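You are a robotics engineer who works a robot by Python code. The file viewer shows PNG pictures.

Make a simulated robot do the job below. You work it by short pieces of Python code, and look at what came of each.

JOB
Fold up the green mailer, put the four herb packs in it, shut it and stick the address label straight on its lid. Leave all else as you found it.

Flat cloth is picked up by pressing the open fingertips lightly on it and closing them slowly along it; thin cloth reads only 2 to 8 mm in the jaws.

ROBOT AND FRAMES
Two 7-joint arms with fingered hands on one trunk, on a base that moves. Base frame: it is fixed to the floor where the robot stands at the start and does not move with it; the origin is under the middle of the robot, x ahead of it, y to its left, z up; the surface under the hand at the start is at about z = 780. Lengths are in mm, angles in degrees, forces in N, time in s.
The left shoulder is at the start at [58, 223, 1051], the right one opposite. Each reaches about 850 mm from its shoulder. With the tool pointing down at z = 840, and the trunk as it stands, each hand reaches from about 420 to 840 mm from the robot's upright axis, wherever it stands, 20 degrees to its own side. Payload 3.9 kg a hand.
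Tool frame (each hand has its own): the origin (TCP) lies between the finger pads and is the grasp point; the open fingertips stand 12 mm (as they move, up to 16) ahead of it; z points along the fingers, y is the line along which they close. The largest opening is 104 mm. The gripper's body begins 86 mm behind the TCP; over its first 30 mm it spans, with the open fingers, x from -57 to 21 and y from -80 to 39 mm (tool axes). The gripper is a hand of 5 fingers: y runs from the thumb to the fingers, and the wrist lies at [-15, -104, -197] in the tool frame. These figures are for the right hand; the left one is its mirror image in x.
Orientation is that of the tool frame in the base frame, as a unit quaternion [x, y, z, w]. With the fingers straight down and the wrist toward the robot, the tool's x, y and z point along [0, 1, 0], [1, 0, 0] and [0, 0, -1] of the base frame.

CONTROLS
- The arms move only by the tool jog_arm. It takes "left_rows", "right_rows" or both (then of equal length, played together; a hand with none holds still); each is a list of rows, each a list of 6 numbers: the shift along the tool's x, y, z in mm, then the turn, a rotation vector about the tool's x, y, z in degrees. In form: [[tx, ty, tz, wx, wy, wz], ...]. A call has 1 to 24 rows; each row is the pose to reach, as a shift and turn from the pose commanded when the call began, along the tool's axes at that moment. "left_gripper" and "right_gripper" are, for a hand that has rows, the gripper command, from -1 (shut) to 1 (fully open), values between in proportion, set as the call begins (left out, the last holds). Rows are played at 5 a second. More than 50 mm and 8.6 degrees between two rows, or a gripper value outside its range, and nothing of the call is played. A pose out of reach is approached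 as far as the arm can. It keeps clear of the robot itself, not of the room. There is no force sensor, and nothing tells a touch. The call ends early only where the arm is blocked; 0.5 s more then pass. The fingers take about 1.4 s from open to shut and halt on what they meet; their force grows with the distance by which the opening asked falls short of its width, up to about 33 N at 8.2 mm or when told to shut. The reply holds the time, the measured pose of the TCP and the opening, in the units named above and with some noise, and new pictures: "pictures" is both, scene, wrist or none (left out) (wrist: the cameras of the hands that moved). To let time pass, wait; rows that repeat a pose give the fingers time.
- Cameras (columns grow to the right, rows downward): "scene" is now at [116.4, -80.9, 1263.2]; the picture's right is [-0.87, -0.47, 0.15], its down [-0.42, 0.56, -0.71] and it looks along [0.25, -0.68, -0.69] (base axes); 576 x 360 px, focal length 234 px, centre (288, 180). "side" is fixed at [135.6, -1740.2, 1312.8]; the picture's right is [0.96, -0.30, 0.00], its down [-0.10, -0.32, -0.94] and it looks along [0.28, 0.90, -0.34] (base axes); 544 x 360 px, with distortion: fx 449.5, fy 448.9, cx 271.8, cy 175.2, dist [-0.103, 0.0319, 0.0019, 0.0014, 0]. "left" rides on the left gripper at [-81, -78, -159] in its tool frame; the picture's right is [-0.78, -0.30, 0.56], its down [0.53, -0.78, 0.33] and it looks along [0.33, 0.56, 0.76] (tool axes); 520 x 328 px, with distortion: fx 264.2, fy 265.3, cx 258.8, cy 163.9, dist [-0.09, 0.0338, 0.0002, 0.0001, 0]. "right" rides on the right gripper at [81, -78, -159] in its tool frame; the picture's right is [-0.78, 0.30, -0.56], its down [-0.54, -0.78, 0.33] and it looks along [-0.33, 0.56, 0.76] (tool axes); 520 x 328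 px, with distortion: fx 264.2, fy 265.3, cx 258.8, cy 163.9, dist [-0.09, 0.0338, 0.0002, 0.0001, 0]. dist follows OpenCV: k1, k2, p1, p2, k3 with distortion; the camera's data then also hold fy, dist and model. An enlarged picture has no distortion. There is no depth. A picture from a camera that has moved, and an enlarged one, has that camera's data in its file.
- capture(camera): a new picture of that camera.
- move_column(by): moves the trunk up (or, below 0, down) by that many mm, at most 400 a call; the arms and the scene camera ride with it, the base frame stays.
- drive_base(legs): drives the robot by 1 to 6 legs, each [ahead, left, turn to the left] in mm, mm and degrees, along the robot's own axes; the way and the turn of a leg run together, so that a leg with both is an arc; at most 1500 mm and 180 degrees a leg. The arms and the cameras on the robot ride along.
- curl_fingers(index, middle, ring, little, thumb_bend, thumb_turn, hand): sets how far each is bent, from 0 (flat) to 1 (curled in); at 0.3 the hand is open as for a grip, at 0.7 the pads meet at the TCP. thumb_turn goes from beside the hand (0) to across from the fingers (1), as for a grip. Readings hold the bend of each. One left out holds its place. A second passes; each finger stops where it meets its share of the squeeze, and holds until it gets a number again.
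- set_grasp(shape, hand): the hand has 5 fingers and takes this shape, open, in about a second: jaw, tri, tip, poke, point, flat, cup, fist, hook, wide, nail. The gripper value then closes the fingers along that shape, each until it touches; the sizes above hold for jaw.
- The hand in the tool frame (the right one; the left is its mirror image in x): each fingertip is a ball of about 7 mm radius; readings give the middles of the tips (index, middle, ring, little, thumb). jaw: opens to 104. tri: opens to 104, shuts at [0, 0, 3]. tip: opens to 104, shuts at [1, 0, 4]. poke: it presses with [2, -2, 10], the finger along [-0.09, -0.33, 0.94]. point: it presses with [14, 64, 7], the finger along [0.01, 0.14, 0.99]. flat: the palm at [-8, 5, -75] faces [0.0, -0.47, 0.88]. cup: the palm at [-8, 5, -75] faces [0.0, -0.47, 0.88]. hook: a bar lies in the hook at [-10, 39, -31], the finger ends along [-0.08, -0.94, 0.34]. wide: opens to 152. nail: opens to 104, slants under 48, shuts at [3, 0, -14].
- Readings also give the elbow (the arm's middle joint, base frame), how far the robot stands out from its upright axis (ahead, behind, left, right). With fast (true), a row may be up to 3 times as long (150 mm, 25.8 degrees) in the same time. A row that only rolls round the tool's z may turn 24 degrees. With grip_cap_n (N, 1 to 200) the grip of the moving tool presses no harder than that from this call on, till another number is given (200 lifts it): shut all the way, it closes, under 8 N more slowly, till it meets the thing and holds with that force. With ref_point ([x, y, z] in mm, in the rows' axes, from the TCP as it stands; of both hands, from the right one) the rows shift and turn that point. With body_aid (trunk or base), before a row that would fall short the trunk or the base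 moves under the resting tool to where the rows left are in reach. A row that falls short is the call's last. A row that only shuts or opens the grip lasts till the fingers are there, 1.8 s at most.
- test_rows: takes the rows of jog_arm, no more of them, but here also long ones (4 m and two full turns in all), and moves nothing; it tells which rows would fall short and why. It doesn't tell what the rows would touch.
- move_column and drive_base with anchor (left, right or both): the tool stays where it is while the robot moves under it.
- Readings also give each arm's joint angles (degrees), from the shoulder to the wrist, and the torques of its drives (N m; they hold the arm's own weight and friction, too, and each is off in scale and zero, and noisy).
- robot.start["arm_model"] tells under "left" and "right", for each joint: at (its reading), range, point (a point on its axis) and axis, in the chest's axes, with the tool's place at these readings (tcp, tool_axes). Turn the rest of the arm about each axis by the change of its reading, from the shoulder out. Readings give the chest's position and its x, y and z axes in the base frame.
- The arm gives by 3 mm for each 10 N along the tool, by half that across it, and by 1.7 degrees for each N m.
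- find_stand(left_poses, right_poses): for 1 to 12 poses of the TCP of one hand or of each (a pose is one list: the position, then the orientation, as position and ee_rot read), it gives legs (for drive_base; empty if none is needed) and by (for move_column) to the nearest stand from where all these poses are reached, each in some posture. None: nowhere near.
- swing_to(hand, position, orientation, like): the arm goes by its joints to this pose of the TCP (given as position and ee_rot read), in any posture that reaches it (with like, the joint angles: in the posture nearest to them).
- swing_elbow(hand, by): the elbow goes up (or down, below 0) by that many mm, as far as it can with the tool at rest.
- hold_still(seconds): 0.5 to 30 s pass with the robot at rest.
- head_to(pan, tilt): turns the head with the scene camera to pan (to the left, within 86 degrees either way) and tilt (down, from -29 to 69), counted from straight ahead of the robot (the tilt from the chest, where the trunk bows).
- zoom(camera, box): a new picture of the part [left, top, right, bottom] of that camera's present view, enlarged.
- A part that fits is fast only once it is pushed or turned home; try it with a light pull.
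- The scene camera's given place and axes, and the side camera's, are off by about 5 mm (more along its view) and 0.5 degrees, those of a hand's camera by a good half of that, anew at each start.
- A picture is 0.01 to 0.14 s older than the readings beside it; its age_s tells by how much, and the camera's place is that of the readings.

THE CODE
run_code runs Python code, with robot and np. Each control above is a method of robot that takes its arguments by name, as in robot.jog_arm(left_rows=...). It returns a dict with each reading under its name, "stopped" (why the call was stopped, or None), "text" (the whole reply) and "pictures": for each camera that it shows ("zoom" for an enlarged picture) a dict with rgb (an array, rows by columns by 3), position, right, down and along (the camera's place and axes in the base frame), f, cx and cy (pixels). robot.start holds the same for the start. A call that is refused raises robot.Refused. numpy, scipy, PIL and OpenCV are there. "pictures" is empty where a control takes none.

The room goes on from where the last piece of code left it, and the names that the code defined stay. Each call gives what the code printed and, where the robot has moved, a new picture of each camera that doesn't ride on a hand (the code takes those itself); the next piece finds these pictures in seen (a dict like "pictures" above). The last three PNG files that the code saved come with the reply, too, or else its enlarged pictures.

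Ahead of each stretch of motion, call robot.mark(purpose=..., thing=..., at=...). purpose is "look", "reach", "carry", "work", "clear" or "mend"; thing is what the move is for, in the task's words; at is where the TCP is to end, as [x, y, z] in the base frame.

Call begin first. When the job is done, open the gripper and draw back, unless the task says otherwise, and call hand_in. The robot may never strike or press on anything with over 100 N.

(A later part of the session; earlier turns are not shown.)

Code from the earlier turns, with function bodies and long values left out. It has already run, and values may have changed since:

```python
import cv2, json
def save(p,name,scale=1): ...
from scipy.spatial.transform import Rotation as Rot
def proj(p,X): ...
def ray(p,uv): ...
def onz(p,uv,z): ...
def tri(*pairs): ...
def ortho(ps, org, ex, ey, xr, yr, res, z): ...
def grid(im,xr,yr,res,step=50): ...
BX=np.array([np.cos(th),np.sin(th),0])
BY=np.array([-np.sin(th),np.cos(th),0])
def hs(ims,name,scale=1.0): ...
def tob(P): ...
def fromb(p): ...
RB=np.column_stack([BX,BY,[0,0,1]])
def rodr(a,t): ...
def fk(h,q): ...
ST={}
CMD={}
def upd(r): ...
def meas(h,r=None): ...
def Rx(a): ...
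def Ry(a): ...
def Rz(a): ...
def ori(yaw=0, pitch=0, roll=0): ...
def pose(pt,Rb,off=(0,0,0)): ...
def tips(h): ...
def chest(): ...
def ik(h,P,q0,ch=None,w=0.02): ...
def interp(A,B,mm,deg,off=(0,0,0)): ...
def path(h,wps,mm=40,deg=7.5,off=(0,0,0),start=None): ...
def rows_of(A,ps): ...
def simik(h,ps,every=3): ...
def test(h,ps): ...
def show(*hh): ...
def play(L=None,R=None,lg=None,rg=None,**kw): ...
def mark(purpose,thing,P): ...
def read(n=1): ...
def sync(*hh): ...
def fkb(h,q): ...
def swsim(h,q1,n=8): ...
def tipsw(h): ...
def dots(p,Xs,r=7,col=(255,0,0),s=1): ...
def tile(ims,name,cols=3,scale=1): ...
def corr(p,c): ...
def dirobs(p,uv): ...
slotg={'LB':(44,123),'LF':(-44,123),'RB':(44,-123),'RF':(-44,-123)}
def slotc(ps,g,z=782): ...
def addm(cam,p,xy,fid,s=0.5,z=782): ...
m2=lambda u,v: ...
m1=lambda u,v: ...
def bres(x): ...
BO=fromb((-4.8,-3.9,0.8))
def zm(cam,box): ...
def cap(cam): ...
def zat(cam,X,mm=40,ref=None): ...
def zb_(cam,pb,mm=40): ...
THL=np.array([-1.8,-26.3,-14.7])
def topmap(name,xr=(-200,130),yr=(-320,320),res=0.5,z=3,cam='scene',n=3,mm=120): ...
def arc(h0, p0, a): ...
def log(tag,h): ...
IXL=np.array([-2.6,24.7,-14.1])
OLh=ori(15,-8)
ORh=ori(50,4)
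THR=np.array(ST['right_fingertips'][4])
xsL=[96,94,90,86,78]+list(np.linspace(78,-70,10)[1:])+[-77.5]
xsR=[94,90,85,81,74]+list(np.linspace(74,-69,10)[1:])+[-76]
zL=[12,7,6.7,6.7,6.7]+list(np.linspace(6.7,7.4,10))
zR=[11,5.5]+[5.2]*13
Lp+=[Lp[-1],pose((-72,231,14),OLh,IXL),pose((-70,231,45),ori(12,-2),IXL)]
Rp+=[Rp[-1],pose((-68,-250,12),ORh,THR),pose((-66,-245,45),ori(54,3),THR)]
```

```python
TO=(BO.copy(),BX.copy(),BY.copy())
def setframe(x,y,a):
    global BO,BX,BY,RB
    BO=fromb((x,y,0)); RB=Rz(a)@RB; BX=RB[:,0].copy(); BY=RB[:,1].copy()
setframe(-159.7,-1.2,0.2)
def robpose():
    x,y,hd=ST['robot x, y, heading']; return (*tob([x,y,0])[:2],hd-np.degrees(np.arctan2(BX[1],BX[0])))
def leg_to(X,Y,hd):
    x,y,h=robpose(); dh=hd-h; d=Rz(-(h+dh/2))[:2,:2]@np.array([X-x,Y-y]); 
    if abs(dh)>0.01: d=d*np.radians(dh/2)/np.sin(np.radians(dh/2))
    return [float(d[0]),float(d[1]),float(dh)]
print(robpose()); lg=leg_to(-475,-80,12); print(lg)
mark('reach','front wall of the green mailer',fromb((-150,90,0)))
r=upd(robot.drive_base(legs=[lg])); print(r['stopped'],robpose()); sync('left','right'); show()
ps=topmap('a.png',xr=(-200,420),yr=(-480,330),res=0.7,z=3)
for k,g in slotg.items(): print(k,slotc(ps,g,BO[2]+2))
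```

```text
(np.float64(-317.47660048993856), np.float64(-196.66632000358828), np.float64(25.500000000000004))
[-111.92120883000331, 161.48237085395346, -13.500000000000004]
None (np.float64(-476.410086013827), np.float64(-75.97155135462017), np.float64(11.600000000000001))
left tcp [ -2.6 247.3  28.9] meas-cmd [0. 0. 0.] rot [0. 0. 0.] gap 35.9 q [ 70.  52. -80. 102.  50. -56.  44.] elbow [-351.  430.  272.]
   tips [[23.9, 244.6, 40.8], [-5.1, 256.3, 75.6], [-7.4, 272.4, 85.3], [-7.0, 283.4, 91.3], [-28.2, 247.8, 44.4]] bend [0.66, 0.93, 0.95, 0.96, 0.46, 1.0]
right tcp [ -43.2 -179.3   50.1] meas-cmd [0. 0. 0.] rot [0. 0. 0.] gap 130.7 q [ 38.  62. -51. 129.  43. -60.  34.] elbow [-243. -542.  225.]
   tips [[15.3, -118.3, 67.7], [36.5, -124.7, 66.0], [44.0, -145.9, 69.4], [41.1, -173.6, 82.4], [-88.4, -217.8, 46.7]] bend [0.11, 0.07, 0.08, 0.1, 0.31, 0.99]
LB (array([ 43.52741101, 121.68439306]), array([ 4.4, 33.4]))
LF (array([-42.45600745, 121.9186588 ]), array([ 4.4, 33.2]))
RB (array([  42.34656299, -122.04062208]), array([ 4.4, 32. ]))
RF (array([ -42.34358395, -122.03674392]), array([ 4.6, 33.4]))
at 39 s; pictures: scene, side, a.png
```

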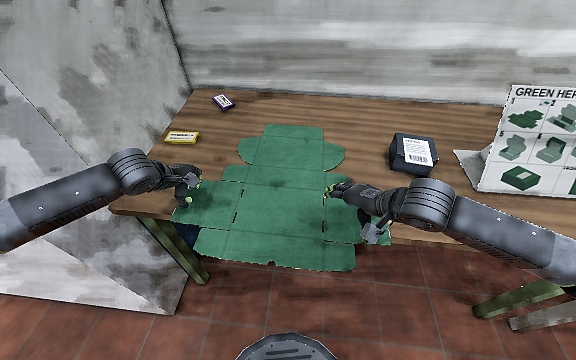

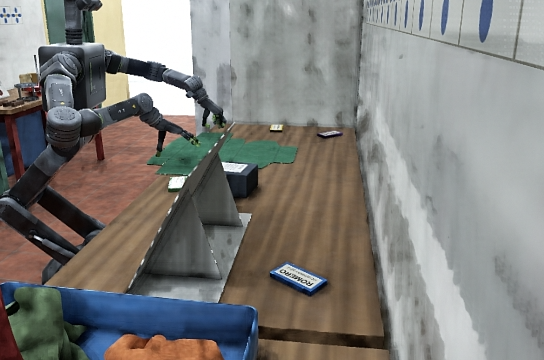

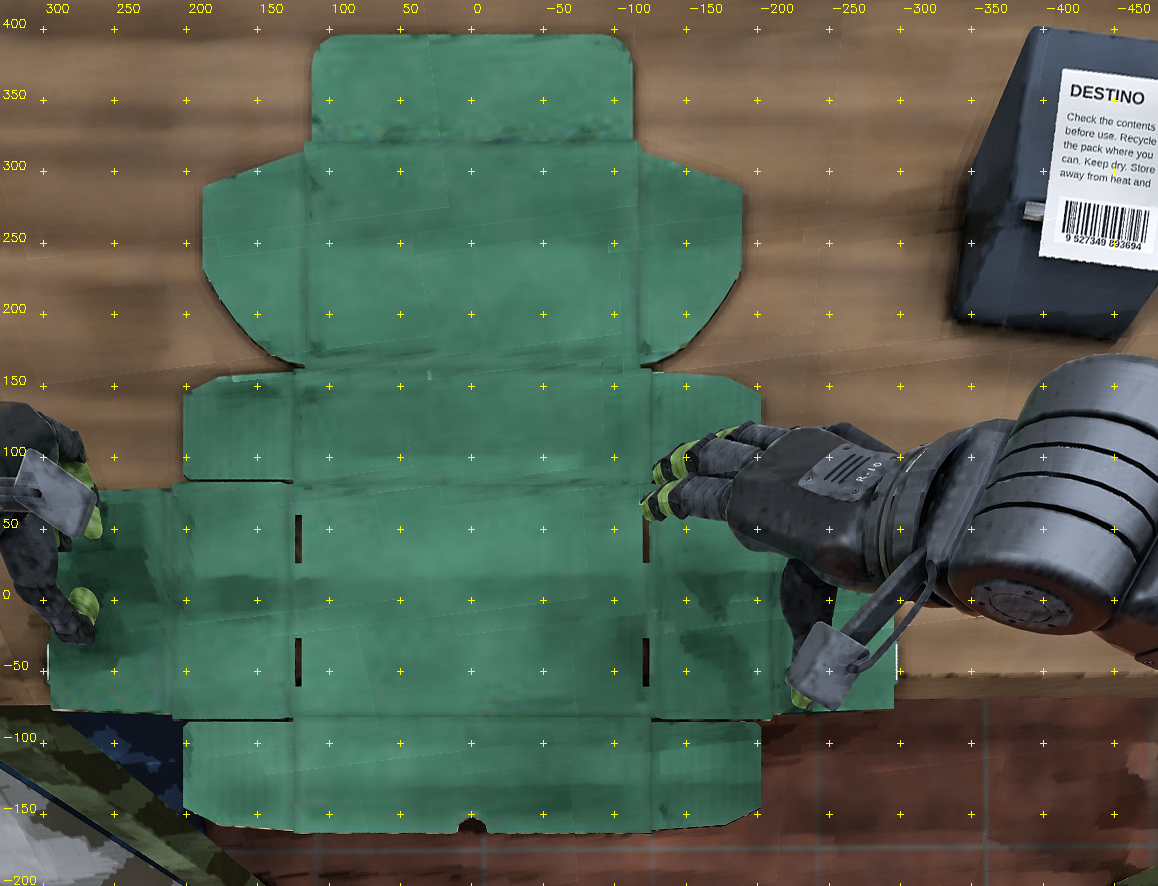

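```python
F=np.array(ST['right_fingertips']); THR=F[4].copy(); print(F.tolist())
OR=ori(90,-4.3)
Rp=path('right',[pose((10,-125,35),ori(80,-2),THR),pose((25,-110,18),OR,THR)],mm=25,off=THR)+[pose((25,-110,z),OR,THR) for z in(11,7)]
OF=ori(-20,35)
def fw(phi,r=70,Y=95,O=OF):
    a=np.radians(phi); return pose((-82-r*np.cos(a)-9*np.sin(a),Y,1.5+r*np.sin(a)-9*np.cos(a)),O,THL)
Lp=path('left',[pose((-150,150,50),ori(-15,22),THL),pose((-195,100,25),OF,THL),pose((-190,95,-14),OF,THL),pose((-153,95,-14),OF,THL)],mm=32,off=THL)
simik('left',Lp,3);test('left',Lp);test('right',Rp)
mark('reach','front wall of the green mailer',Lp[-1])
play(L=Lp,R=Rp); show(); print(ST['right_joint torques'])
t=tipsw('left')[4]
tile([zat('left',t,60),zat('right',t,60),zat('scene',t,80),zat('side',t,80)],'a.png',2,1.3)
```

```text
[[8.9, 84.8, -13.5], [-9.7, 96.8, -11.2], [-30.7, 89.0, -15.0], [-49.9, 69.6, -29.1], [-0.2, -59.5, 0.5]]
0 [ 66.  55. -80. 110.  42. -54.  49.] 0.0 elbow [-371.  441.  265.] wrist [-138.  252.  224.]
3 [ 52.  63. -78. 131.  12. -49.  65.] 0.0 elbow [-428.  453.  246.] wrist [-247.  214.  200.]
6 [ 32.  62. -77. 137. -27. -46.  80.] 0.0 elbow [-470.  444.  209.] wrist [-327.  183.  150.]
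9 [ 23.  57. -78. 129. -47. -42.  89.] 0.0 elbow [-483.  424.  174.] wrist [-343.  169.   91.]
11 [ 28.  54. -77. 125. -40. -40.  87.] 0.0 elbow [-459.  418.  169.] wrist [-306.  169.   91.]
left every row is in reach
left fingertips at the last pose, as now bent (base frame): [[306.0, 159.0, 797.0], [283.0, 198.0, 808.0], [289.0, 214.0, 813.0], [293.0, 225.0, 818.0], [276.0, 190.0, 769.0]]
right every row is in reach
right fingertips at the last pose, as now bent (base frame): [[402.0, 63.0, 791.0], [425.0, 66.0, 788.0], [441.0, 50.0, 793.0], [450.0, 25.0, 808.0], [349.0, -72.0, 788.0]]
left tcp [-124.8   86.   -10.7] meas-cmd [-0.6 -0.4  0.3] rot [-0.1  0.1 -0. ] gap 35.9 q [ 28.  55. -78. 126. -41. -40.  88.] elbow [-461.  418.  172.]
   tips [[-112.2, 79.5, 14.7], [-150.2, 104.9, 25.0], [-152.3, 122.7, 30.9], [-151.8, 134.2, 35.7], [-152.9, 95.8, -13.7]] bend [0.66, 0.93, 0.95, 0.96, 0.46, 1.0]
right tcp [ 24.8 -50.9   5. ] meas-cmd [-0.  -0.2  2. ] rot [-0.  -0.1  0.1] gap 131.7 q [ 59.  31. -63.  86.  78. -66. -35.] elbow [-133. -388.  197.]
   tips [[15.7, 34.7, 12.1], [35.8, 46.9, 8.9], [55.3, 39.1, 13.3], [74.5, 20.8, 28.9], [24.2, -112.0, 8.3]] bend [0.11, 0.07, 0.08, 0.1, 0.28, 0.99]
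[14.43, 2.24, 5.68, 2.59, -0.1, 0.43, -0.09]
at 41 s; pictures: scene, side, a.png
```

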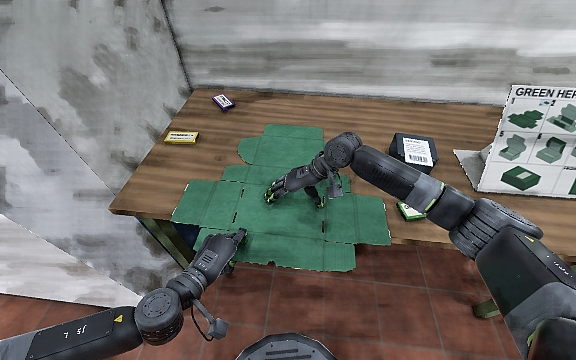

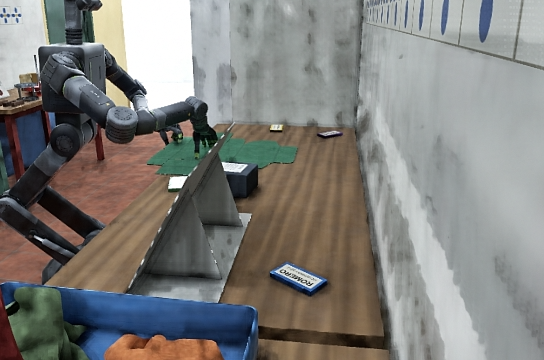

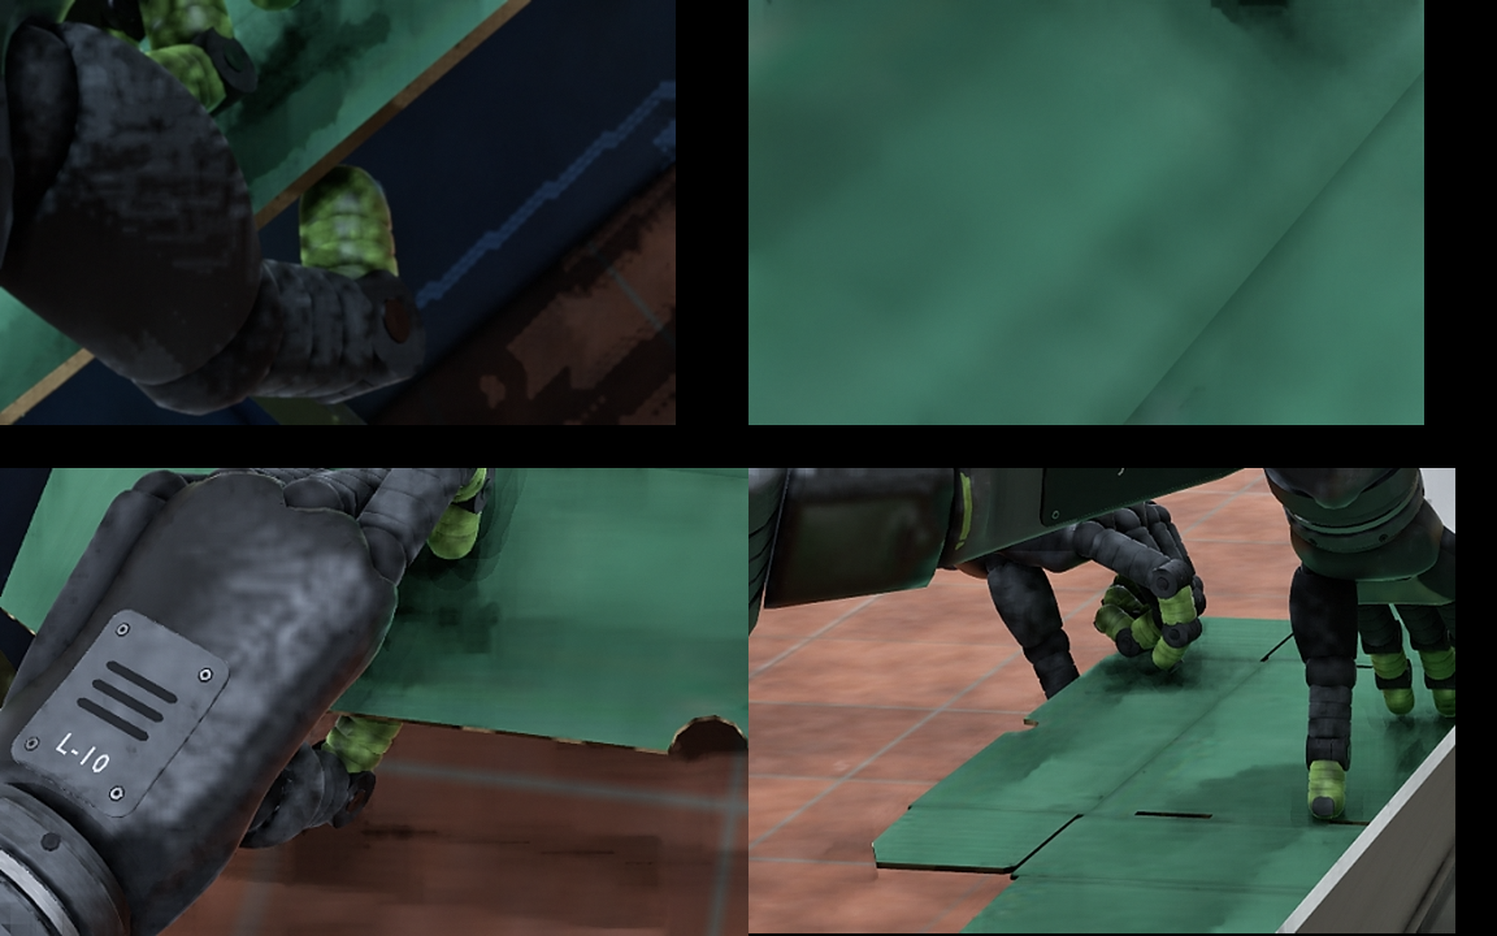

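```python
def T_h(pt,ax,a):
    R=rodr(np.array(ax,float),np.radians(a)); M=np.eye(4); M[:3,:3]=R; M[:3,3]=np.array(pt)-R@np.array(pt); return M
HZ=1.5
def model(A):
    g=lambda k:A.get(k,0); P={}
    I=np.eye(4)
    P['base']=(I,[(-81.5,-128),(81.5,-128),(81.5,128),(-81.5,128)])
    Mf=T_h((-81.5,0,HZ),(0,1,0),g('f')); Mb=T_h((81.5,0,HZ),(0,-1,0),g('b')); Ml=Mb@T_h((161.5,0,HZ),(0,-1,0),g('l'))
    P['f']=(Mf,[(-81.5,-125.5),(-162.5,-125.5),(-162.5,125.5),(-81.5,125.5)])
    P['b']=(Mb,[(81.5,-125.5),(161.5,-125.5),(161.5,125.5),(81.5,125.5)])
    P['l']=(Ml,[(161.5,-117),(320.5,-117),(320.5,117),(161.5,117)])
    P['t']=(Ml@T_h((320.5,0,HZ),(0,-1,0),g('t')),[(320.5,-112.5),(375,-112.5),(390,-107),(396.5,-92),(396.5,92),(390,107),(375,112.5),(320.5,112.5)])
    for s,n in((1,'L'),(-1,'R')):
        ear=[(85,125.5),(85,198),(89,202),(144,202),(156,177),(160,125.5)]
        P['ef'+n]=(Mf@T_h((0,s*125.5,HZ),(s,0,0),g('ef'+n)),[(-x,s*y) for x,y in ear])
        P['eb'+n]=(Mb@T_h((0,s*125.5,HZ),(s,0,0),g('eb'+n)),[(x,s*y) for x,y in ear])
        P['d'+n]=(Ml@T_h((0,s*117,HZ),(s,0,0),g('d'+n)),[(x,s*y) for x,y in[(164,117),(168,133),(178,149),(200,168),(232,188.5),(290,188.5),(314,117)]])
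        Ms=T_h((0,s*128,HZ),(s,0,0),g('s'+n)); Mp=Ms@T_h((0,s*209.5,HZ),(s,0,0),g('i'+n)/2); Mi=Mp@T_h((0,s*216.5,HZ),(s,0,0),g('i'+n)/2)
        P['s'+n]=(Ms,[(-83,s*128),(83,s*128),(83,s*209.5),(-83,s*209.5)])
        P['i'+n]=(Mi,[(x,s*y) for x,y in[(-79,216.5),(79,216.5),(76.5,295.5),(58,295.5),(56,298),(30,298),(28,295.5),(-28,295.5),(-30,298),(-56,298),(-58,295.5),(-76.5,295.5)]])
    return {k:np.array([(M@np.array([x,y,HZ,1]))[:3] for x,y in pts]) for k,(M,pts) in P.items()}
def over(p,A,keys=None,col=(255,60,60)):
    im=np.ascontiguousarray(p['rgb'] if isinstance(p,dict) else p).astype(np.uint8).copy()
    for k,v in model(A).items():
        if keys and k not in keys: continue
        W=np.array([fromb(x) for x in v]); W=np.vstack([np.linspace(W[i],W[(i+1)%len(W)],6)[:-1] for i in range(len(W))])
        if ((W-p['position'])@p['along']).min()<5: continue
        cv2.polylines(im,[np.clip(proj(p,W)*16,-1e6,1e6).astype(np.int32)],True,col,1,cv2.LINE_AA,4)
    return im
Lp=[fw(a) for a in(0,10,22,35,48,61,74,86,96,104,108)]
mark('work','front wall of the green mailer',Lp[-1])
play(L=Lp); show('left')
A={'f':108}
v1=[over(zb_('side',(-60,-60,40),190),A,['f','efR','base']),over(zb_('scene',(-60,0,40),230),A,['f','efR','efL','base'])]
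play(L=[fw(a) for a in(98,85,70,55)]); show('left')
zs=zb_('side',(-60,-60,40),190); zc=zb_('scene',(-60,0,40),230)
tile(v1+[over(zs,{'f':90},['f','efR','base']),over(zc,{'f':90},['f','efR','efL','base'])],'a.png',2,1.5)
```

```text
left tcp [-39.   85.8  76.6] meas-cmd [ 1.1 -0.7  2.7] rot [-0.1 -0.  -0.3] gap 35.4 q [ 49.  52. -77. 125. -11. -42.  74.] elbow [-388.  419.  207.]
   tips [[-26.5, 79.3, 102.1], [-64.4, 104.8, 112.2], [-66.4, 122.6, 118.1], [-65.9, 134.1, 123.0], [-66.0, 94.8, 75.9]] bend [0.66, 0.93, 0.95, 0.96, 0.49, 1.0]
left tcp [-101.2   85.2   59.6] meas-cmd [-0.4 -1.3  2.9] rot [-0.2 -0.1 -0. ] gap 36.2 q [ 40.  56. -77. 133. -23. -44.  78.] elbow [-430.  432.  200.]
   tips [[-88.6, 78.8, 85.1], [-126.6, 104.2, 95.1], [-128.7, 122.0, 101.0], [-128.3, 133.5, 105.8], [-129.2, 94.3, 57.0]] bend [0.66, 0.93, 0.95, 0.96, 0.47, 1.0]
at 45 s; pictures: scene, side, a.png
```

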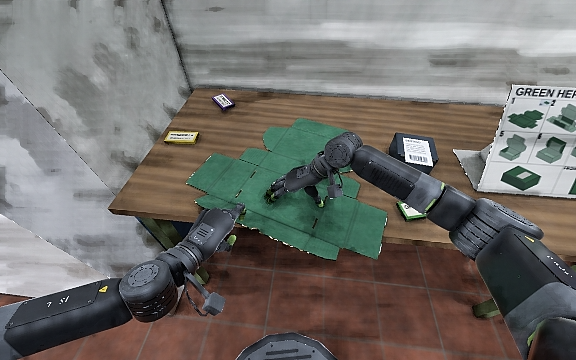

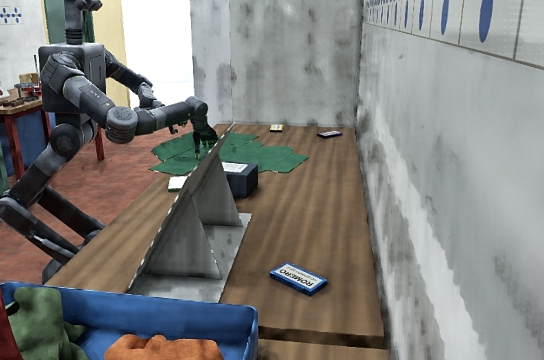

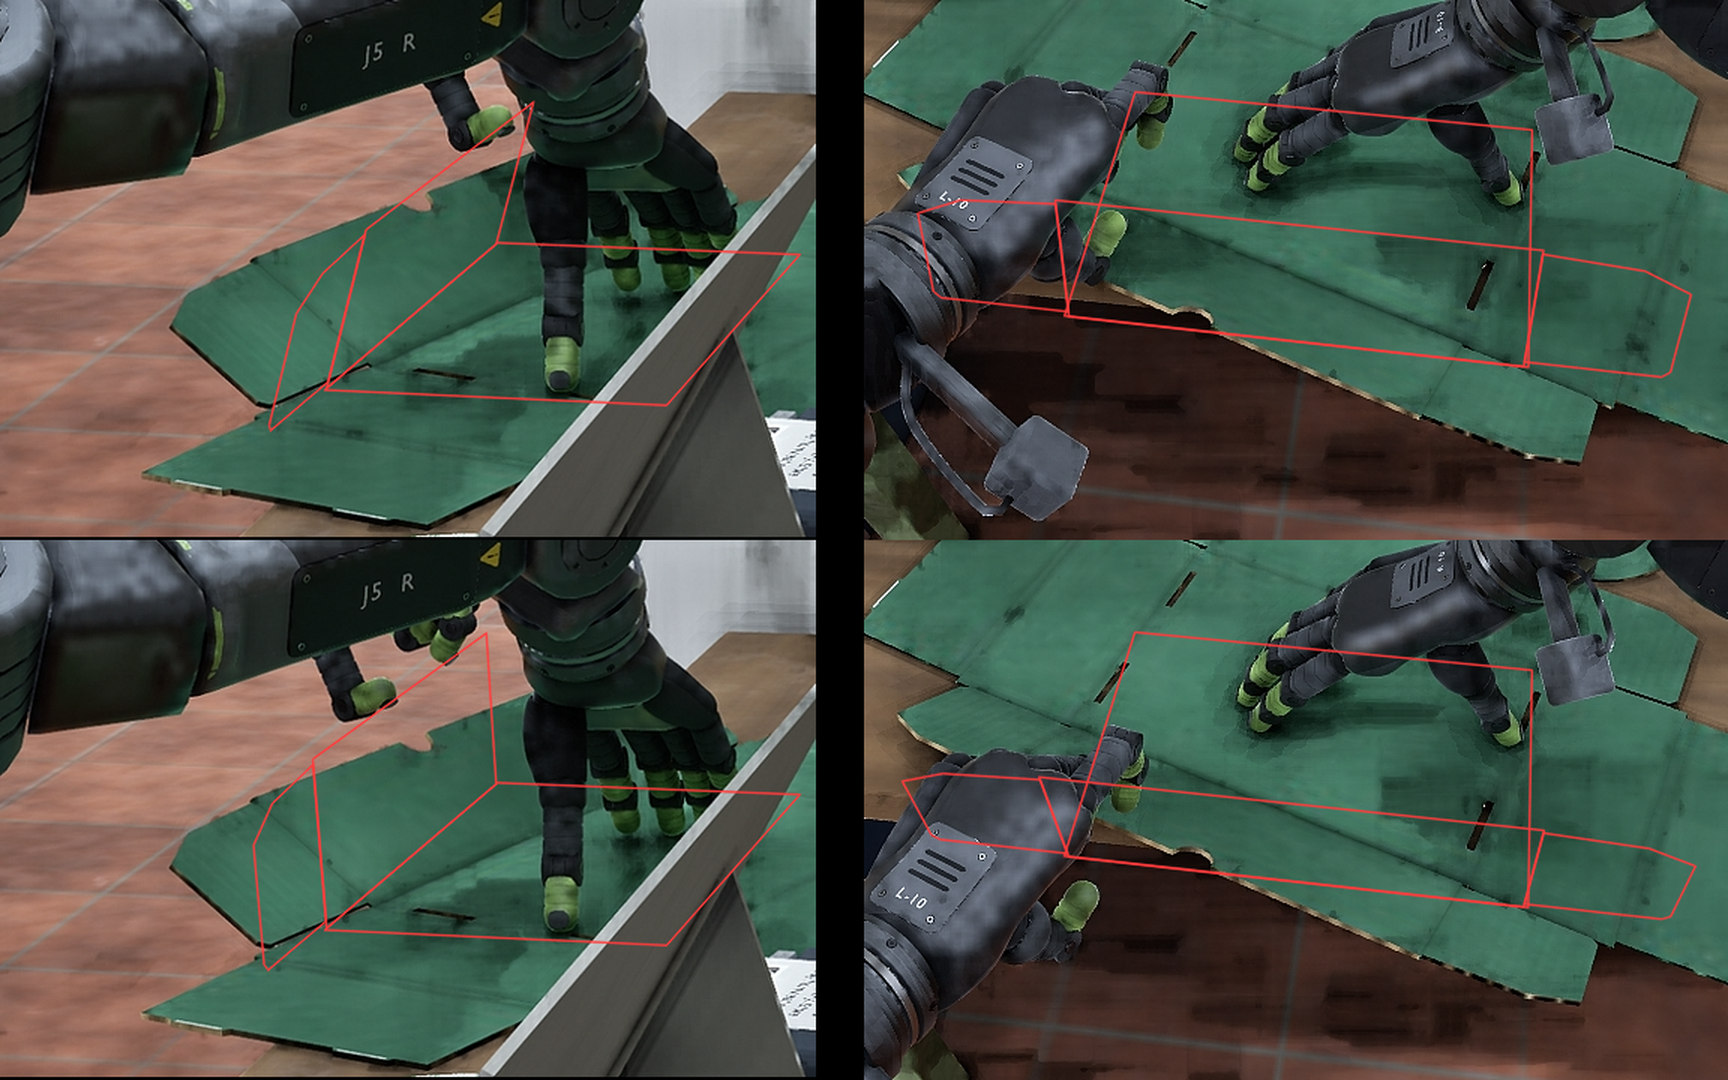

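```python
show('right'); print(ST['right_joint torques'])
ps=topmap('a.png',xr=(-220,420),yr=(-480,370),res=0.7,z=3)
```

```text
right tcp [ 25.5 -51.9   4.5] meas-cmd [ 0.7 -1.2  1.5] rot [ 0.1 -0.2  0.2] gap 133.0 q [ 59.  31. -63.  86.  78. -66. -35.] elbow [-137. -392.  196.]
   tips [[16.3, 33.0, 11.4], [35.7, 46.0, 9.0], [55.8, 38.1, 13.1], [75.0, 19.8, 28.7], [27.3, -113.1, 8.0]] bend [0.1, 0.07, 0.08, 0.1, 0.28, 1.0]
[13.9, 1.4, 5.34, 2.99, 0.16, 0.45, 0.06]
at 45 s; pictures: a.png
```

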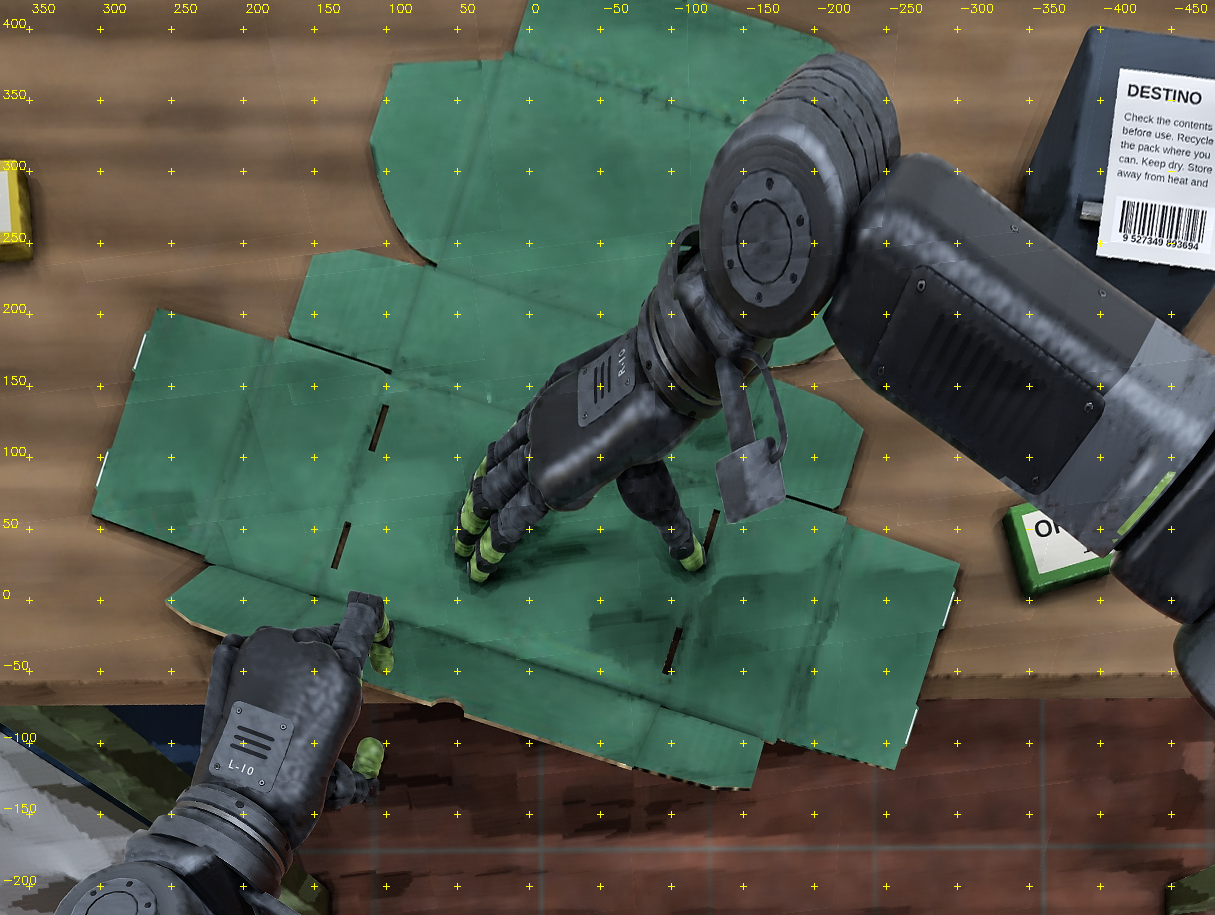

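```python
F1=(BO.copy(),RB.copy())
setframe(42.7,2.5,-17.6)
zs=zb_('side',(-80,-40,30),170); zc=zb_('scene',(-80,0,30),230)
tile([over(zs,{'f':40},['f','efR','base','sR','iR']),over(zc,{'f':40},['f','efR','efL','base'])],'a.png',2,1.6)
for k,g in slotg.items(): print(k,slotc(ps,g,BO[2]+2))
show()
```

```text
LB (array([ 44.23797626, 121.9142411 ]), array([ 4.2, 33.4]))
LF (array([-42.2598839 , 122.18814543]), array([ 4.4, 33.6]))
RB (array([  67.79518638, -131.30722043]), array([19.8, 20.2]))
RF (array([ -42.41499478, -121.55606061]), array([ 5.2, 33.8]))
left tcp [-162.1   35.3   59.6] meas-cmd [-0.  -1.3  2.9] rot [-0.2 -0.1 -0. ] gap 36.2 q [ 40.  56. -77. 133. -23. -44.  78.] elbow [-580.  266.  200.]
   tips [[-148.2, 33.0, 85.1], [-192.1, 45.7, 95.1], [-199.5, 62.1, 101.0], [-202.6, 73.2, 105.8], [-191.6, 35.5, 57.0]] bend [0.66, 0.93, 0.95, 0.96, 0.47, 1.0]
right tcp [  0.  -57.    4.5] meas-cmd [ 1.  -1.   1.5] rot [ 0.2 -0.2  0.2] gap 133.0 q [ 59.  31. -63.  86.  78. -66. -35.] elbow [ -52. -430.  196.]
   tips [[-34.4, 21.1, 11.4], [-19.8, 39.3, 9.0], [1.7, 37.9, 13.1], [25.6, 26.3, 28.7], [20.2, -114.8, 8.0]] bend [0.1, 0.07, 0.08, 0.1, 0.28, 1.0]
at 45 s; pictures: a.png
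```

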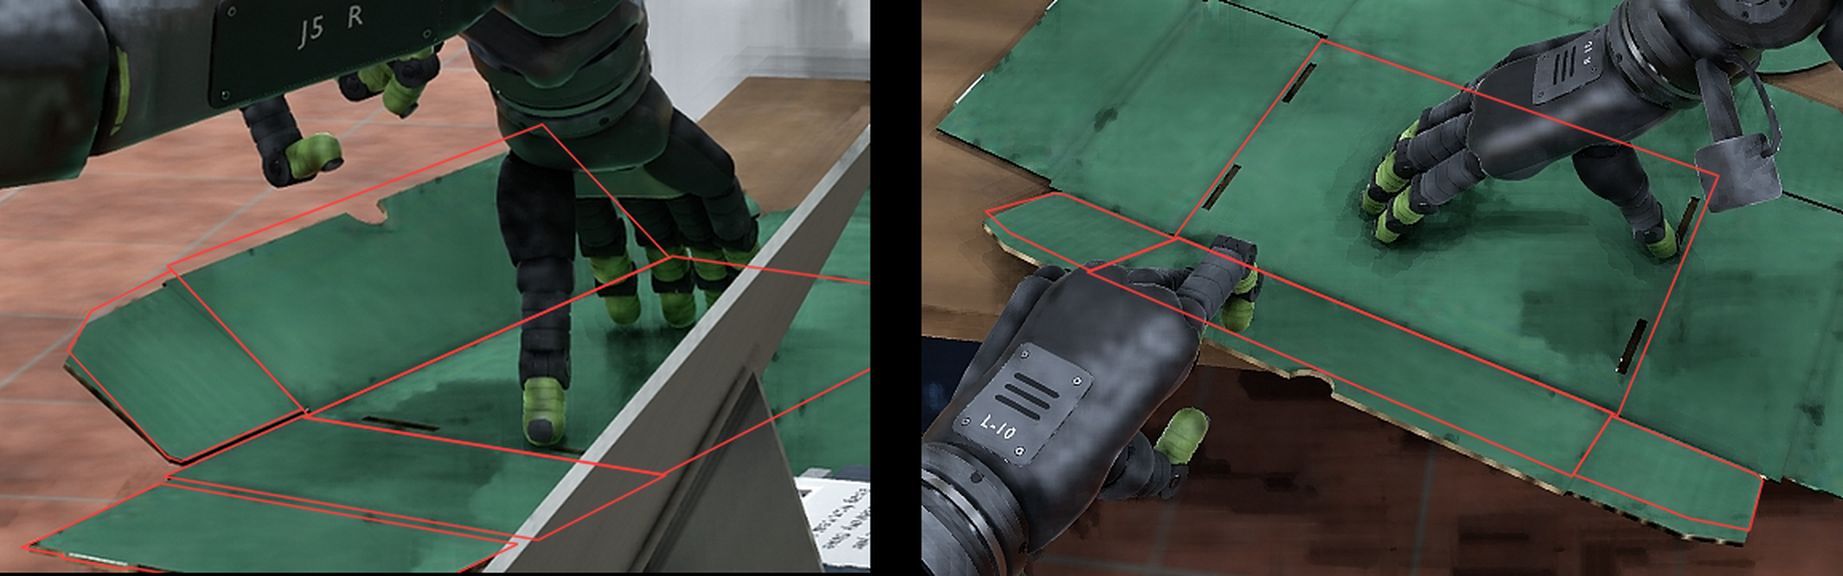

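```python
setframe(0.8,0.2,0)
sync('left')
p,R=CMD['right']; thb=tob(p+R@THR); print(thb)
OR2=ori(90+17.6,-5.0)
Rp=[pose(thb+(0,0,-2),ori(90+17.6,-4.6),THR),pose(thb+(0,0,-4),OR2,THR)]
OF=ori(-15,35)
def fw(phi,r=68,Y=85,n=9):
    a=np.radians(phi); return pose((-81.5-r*np.cos(a)-n*np.sin(a),Y,1.5+r*np.sin(a)-n*np.cos(a)),OF,THL)
Lp=path('left',[fw(34,105,65,22),fw(34,68,85,17)],mm=22,off=THL)+[fw(a) for a in(36,45,55,64,72,80)]
mark('mend','front wall of the green mailer',Lp[-1])
play(L=Lp,R=Rp); show(); print(ST['right_joint torques'])
zs=zb_('side',(-80,-40,30),170); zc=zb_('scene',(-60,0,30),230)
tile([over(zs,{'f':80},['f','efR','base','sR','iR']),over(zc,{'f':80},['f','efR','efL','base'])],'a.png',2,1.6)
```

```text
[  16.34513789 -112.78589719    7.        ]
left tcp [-74.1  81.   67.2] meas-cmd [-1.3  2.  -2.7] rot [-0.  -0.   0.1] gap 37.0 q [ 62.  53. -86. 112.  -6. -17.  74.] elbow [-523.  283.  245.]
   tips [[-61.0, 75.7, 92.7], [-101.1, 97.5, 102.8], [-104.8, 115.1, 108.8], [-105.4, 126.6, 113.6], [-103.9, 86.6, 62.3]] bend [0.66, 0.93, 0.95, 0.96, 0.44, 1.0]
right tcp [  0.8 -55.5   2.7] meas-cmd [2.6 0.9 4.4] rot [ 0.8 -0.1 -0.3] gap 134.9 q [ 59.  31. -63.  86.  78. -66. -35.] elbow [ -52. -426.  196.]
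   tips [[-34.6, 24.6, 10.2], [-15.6, 41.4, 6.4], [3.3, 39.5, 11.2], [27.0, 27.7, 26.9], [21.1, -114.9, 7.5]] bend [0.1, 0.06, 0.08, 0.1, 0.26, 1.0]
[10.3, 2.59, 3.03, 2.52, -0.17, -0.4, -0.04]
at 48 s; pictures: scene, side, a.png
```

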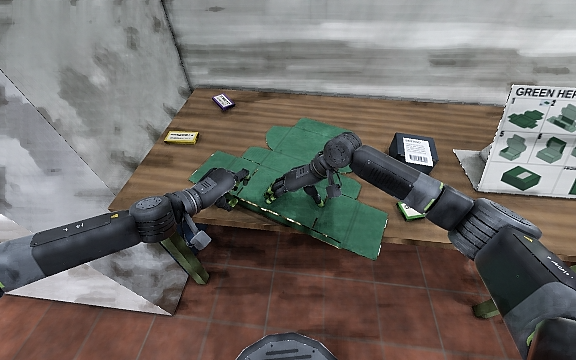

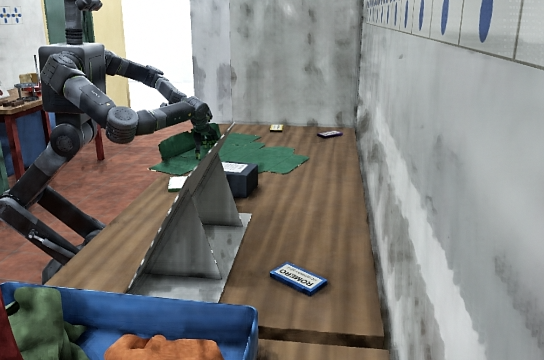

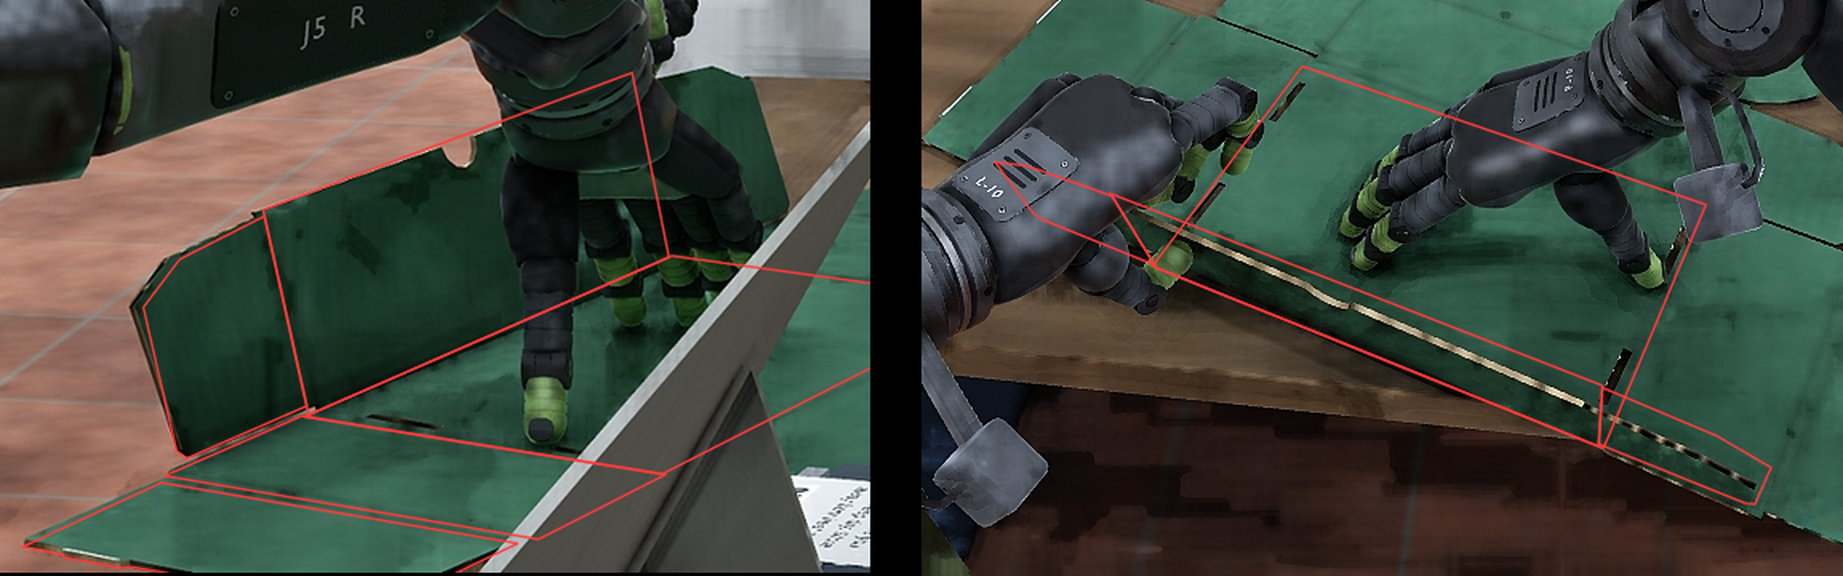

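```python
def nudge(h,k=0.4):
    p,R=meas(h); c=CMD[h]; CMD[h]=(c[0]+k*(p-c[0]),c[1]@Rot.from_rotvec(k*Rot.from_matrix(c[1].T@R).as_rotvec()).as_matrix())
nudge('left',0.5)
Lp=[fw(a,n=8) for a in(88,97,106,114,120,120)]
mark('work','front wall of the green mailer',Lp[-1])
play(L=Lp); show('left')
zs1=zb_('side',(-80,-40,30),170); zc1=zb_('scene',(-60,0,30),230)
play(L=[fw(a,n=8) for a in(112,100,86,72,64)]); show('left')
zs=zb_('side',(-80,-40,30),170); zc=zb_('scene',(-60,0,30),230)
tile([over(zs1,{'f':120},['f','efR','base']),over(zc1,{'f':120},['f','efR','efL','base']),over(zs,{'f':90},['f','efR','base']),over(zc,{'f':90},['f','efR','efL','base'])],'a.png',2,1.5)
```

```text
left tcp [-25.2  77.8  67.7] meas-cmd [-0.1 -1.1  0.3] rot [-0.1 -0.2  0.1] gap 36.1 q [ 68.  46. -90. 103.  -4. -15.  76.] elbow [-474.  278.  253.]
   tips [[-12.1, 72.6, 93.2], [-52.3, 94.4, 103.2], [-56.0, 112.0, 109.1], [-56.6, 123.5, 113.9], [-54.6, 84.3, 66.1]] bend [0.66, 0.93, 0.95, 0.96, 0.48, 1.0]
left tcp [-89.9  77.6  62.7] meas-cmd [-0.8 -1.4  0.5] rot [ 0.  -0.2  0.2] gap 36.1 q [ 59.  55. -85. 114. -10. -17.  76.] elbow [-533.  284.  241.]
   tips [[-76.9, 72.3, 88.2], [-117.0, 94.1, 98.3], [-120.7, 111.6, 104.2], [-121.3, 123.1, 109.1], [-118.5, 83.2, 59.9]] bend [0.66, 0.93, 0.95, 0.96, 0.47, 1.0]
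at 51 s; pictures: scene, side, a.png
```

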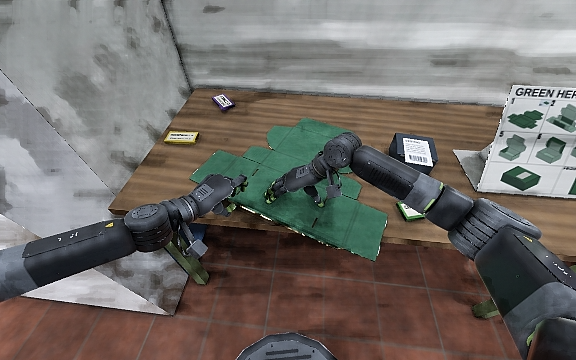

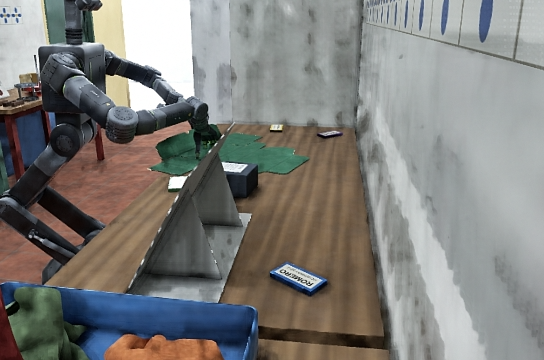

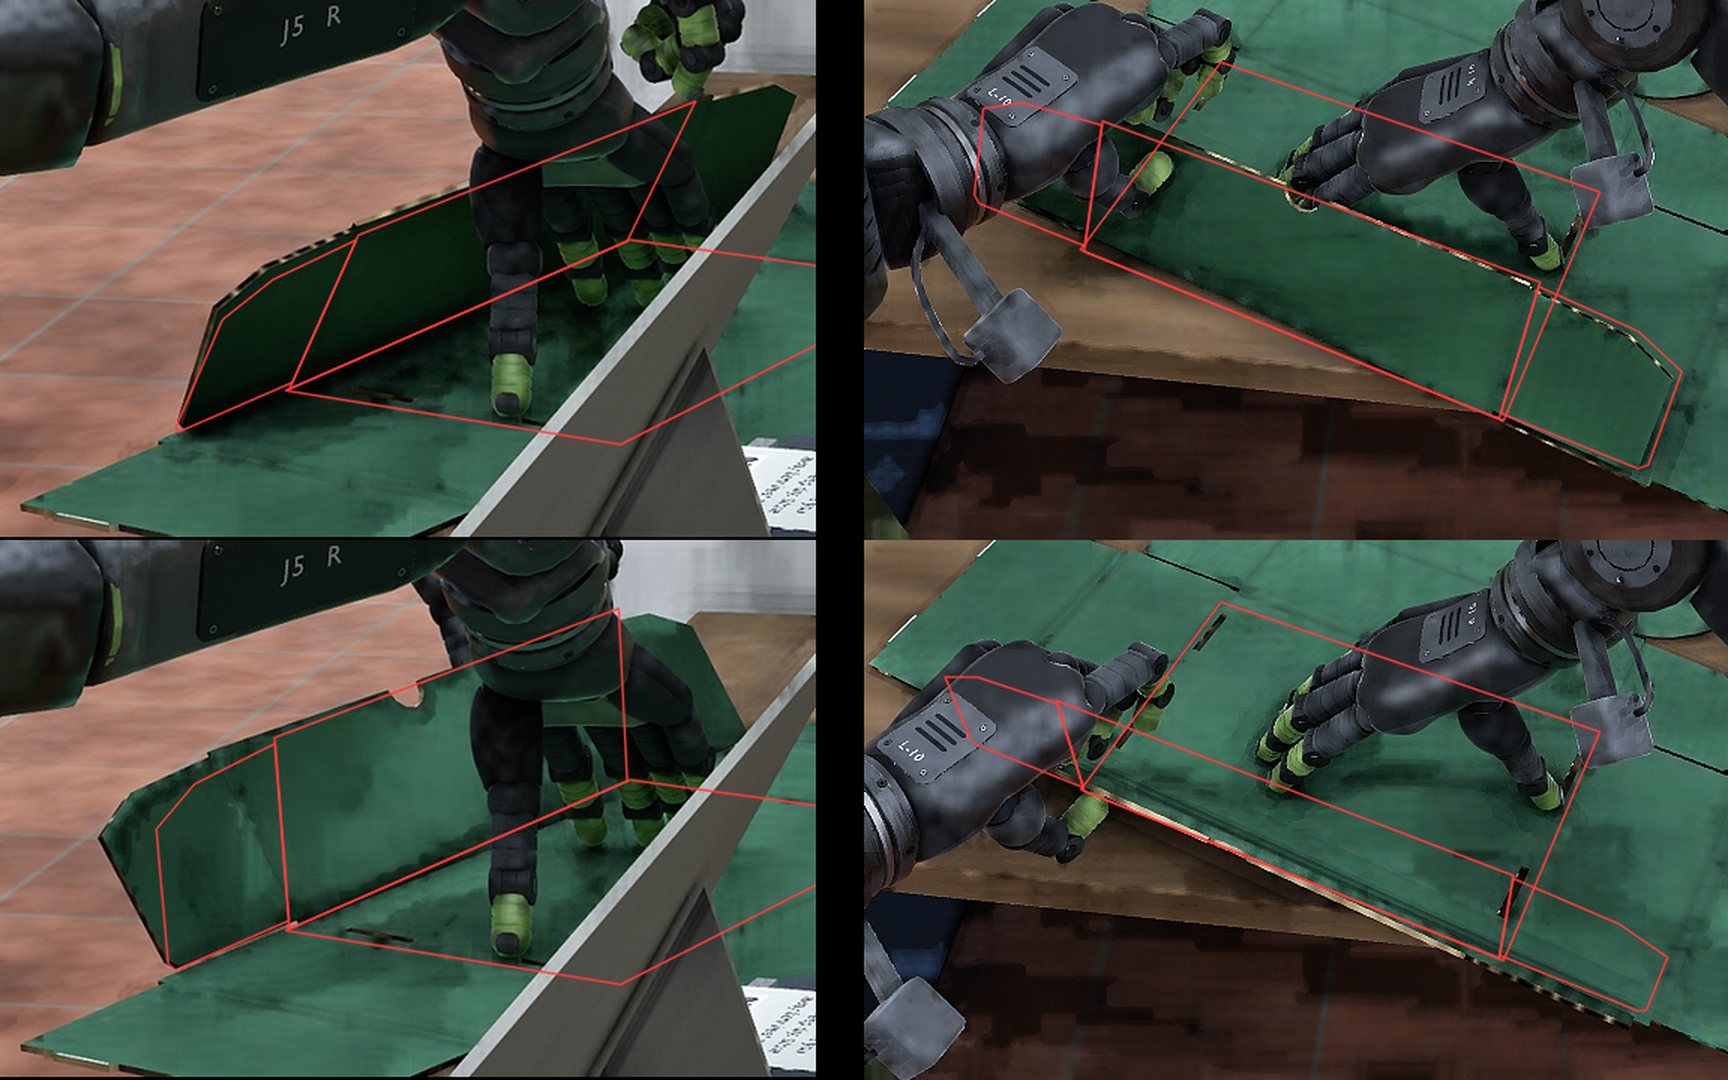

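```python
play(L=[fw(a,n=8) for a in(55,48)]); show('left')
zs=zb_('side',(-100,-150,40),90); zc=zb_('scene',(-100,50,40),100)
def fitview(z,key,angs,keys,A={}):
    im=z['rgb']
    for a,c in zip(angs,[(255,60,60),(255,255,0),(80,160,255),(255,0,255)]):
        im=over({**z,'rgb':im},{**A,key:a},keys,c)
    return im
tile([fitview(zs,'f',(50,60,70),['f','efR']),fitview(zc,'f',(50,60,70),['f','efL'])],'a.png',2,1.6)
```

```text
left tcp [-103.    79.6   50. ] meas-cmd [0.5 0.7 0.3] rot [-0.  -0.   0.1] gap 36.1 q [ 54.  56. -82. 115. -13. -16.  77.] elbow [-550.  280.  232.]
   tips [[-89.9, 74.3, 75.5], [-130.0, 96.1, 85.6], [-133.7, 113.7, 91.6], [-134.3, 125.2, 96.4], [-131.6, 85.3, 47.3]] bend [0.66, 0.93, 0.95, 0.96, 0.47, 1.0]
at 52 s; pictures: scene, side, a.png
```

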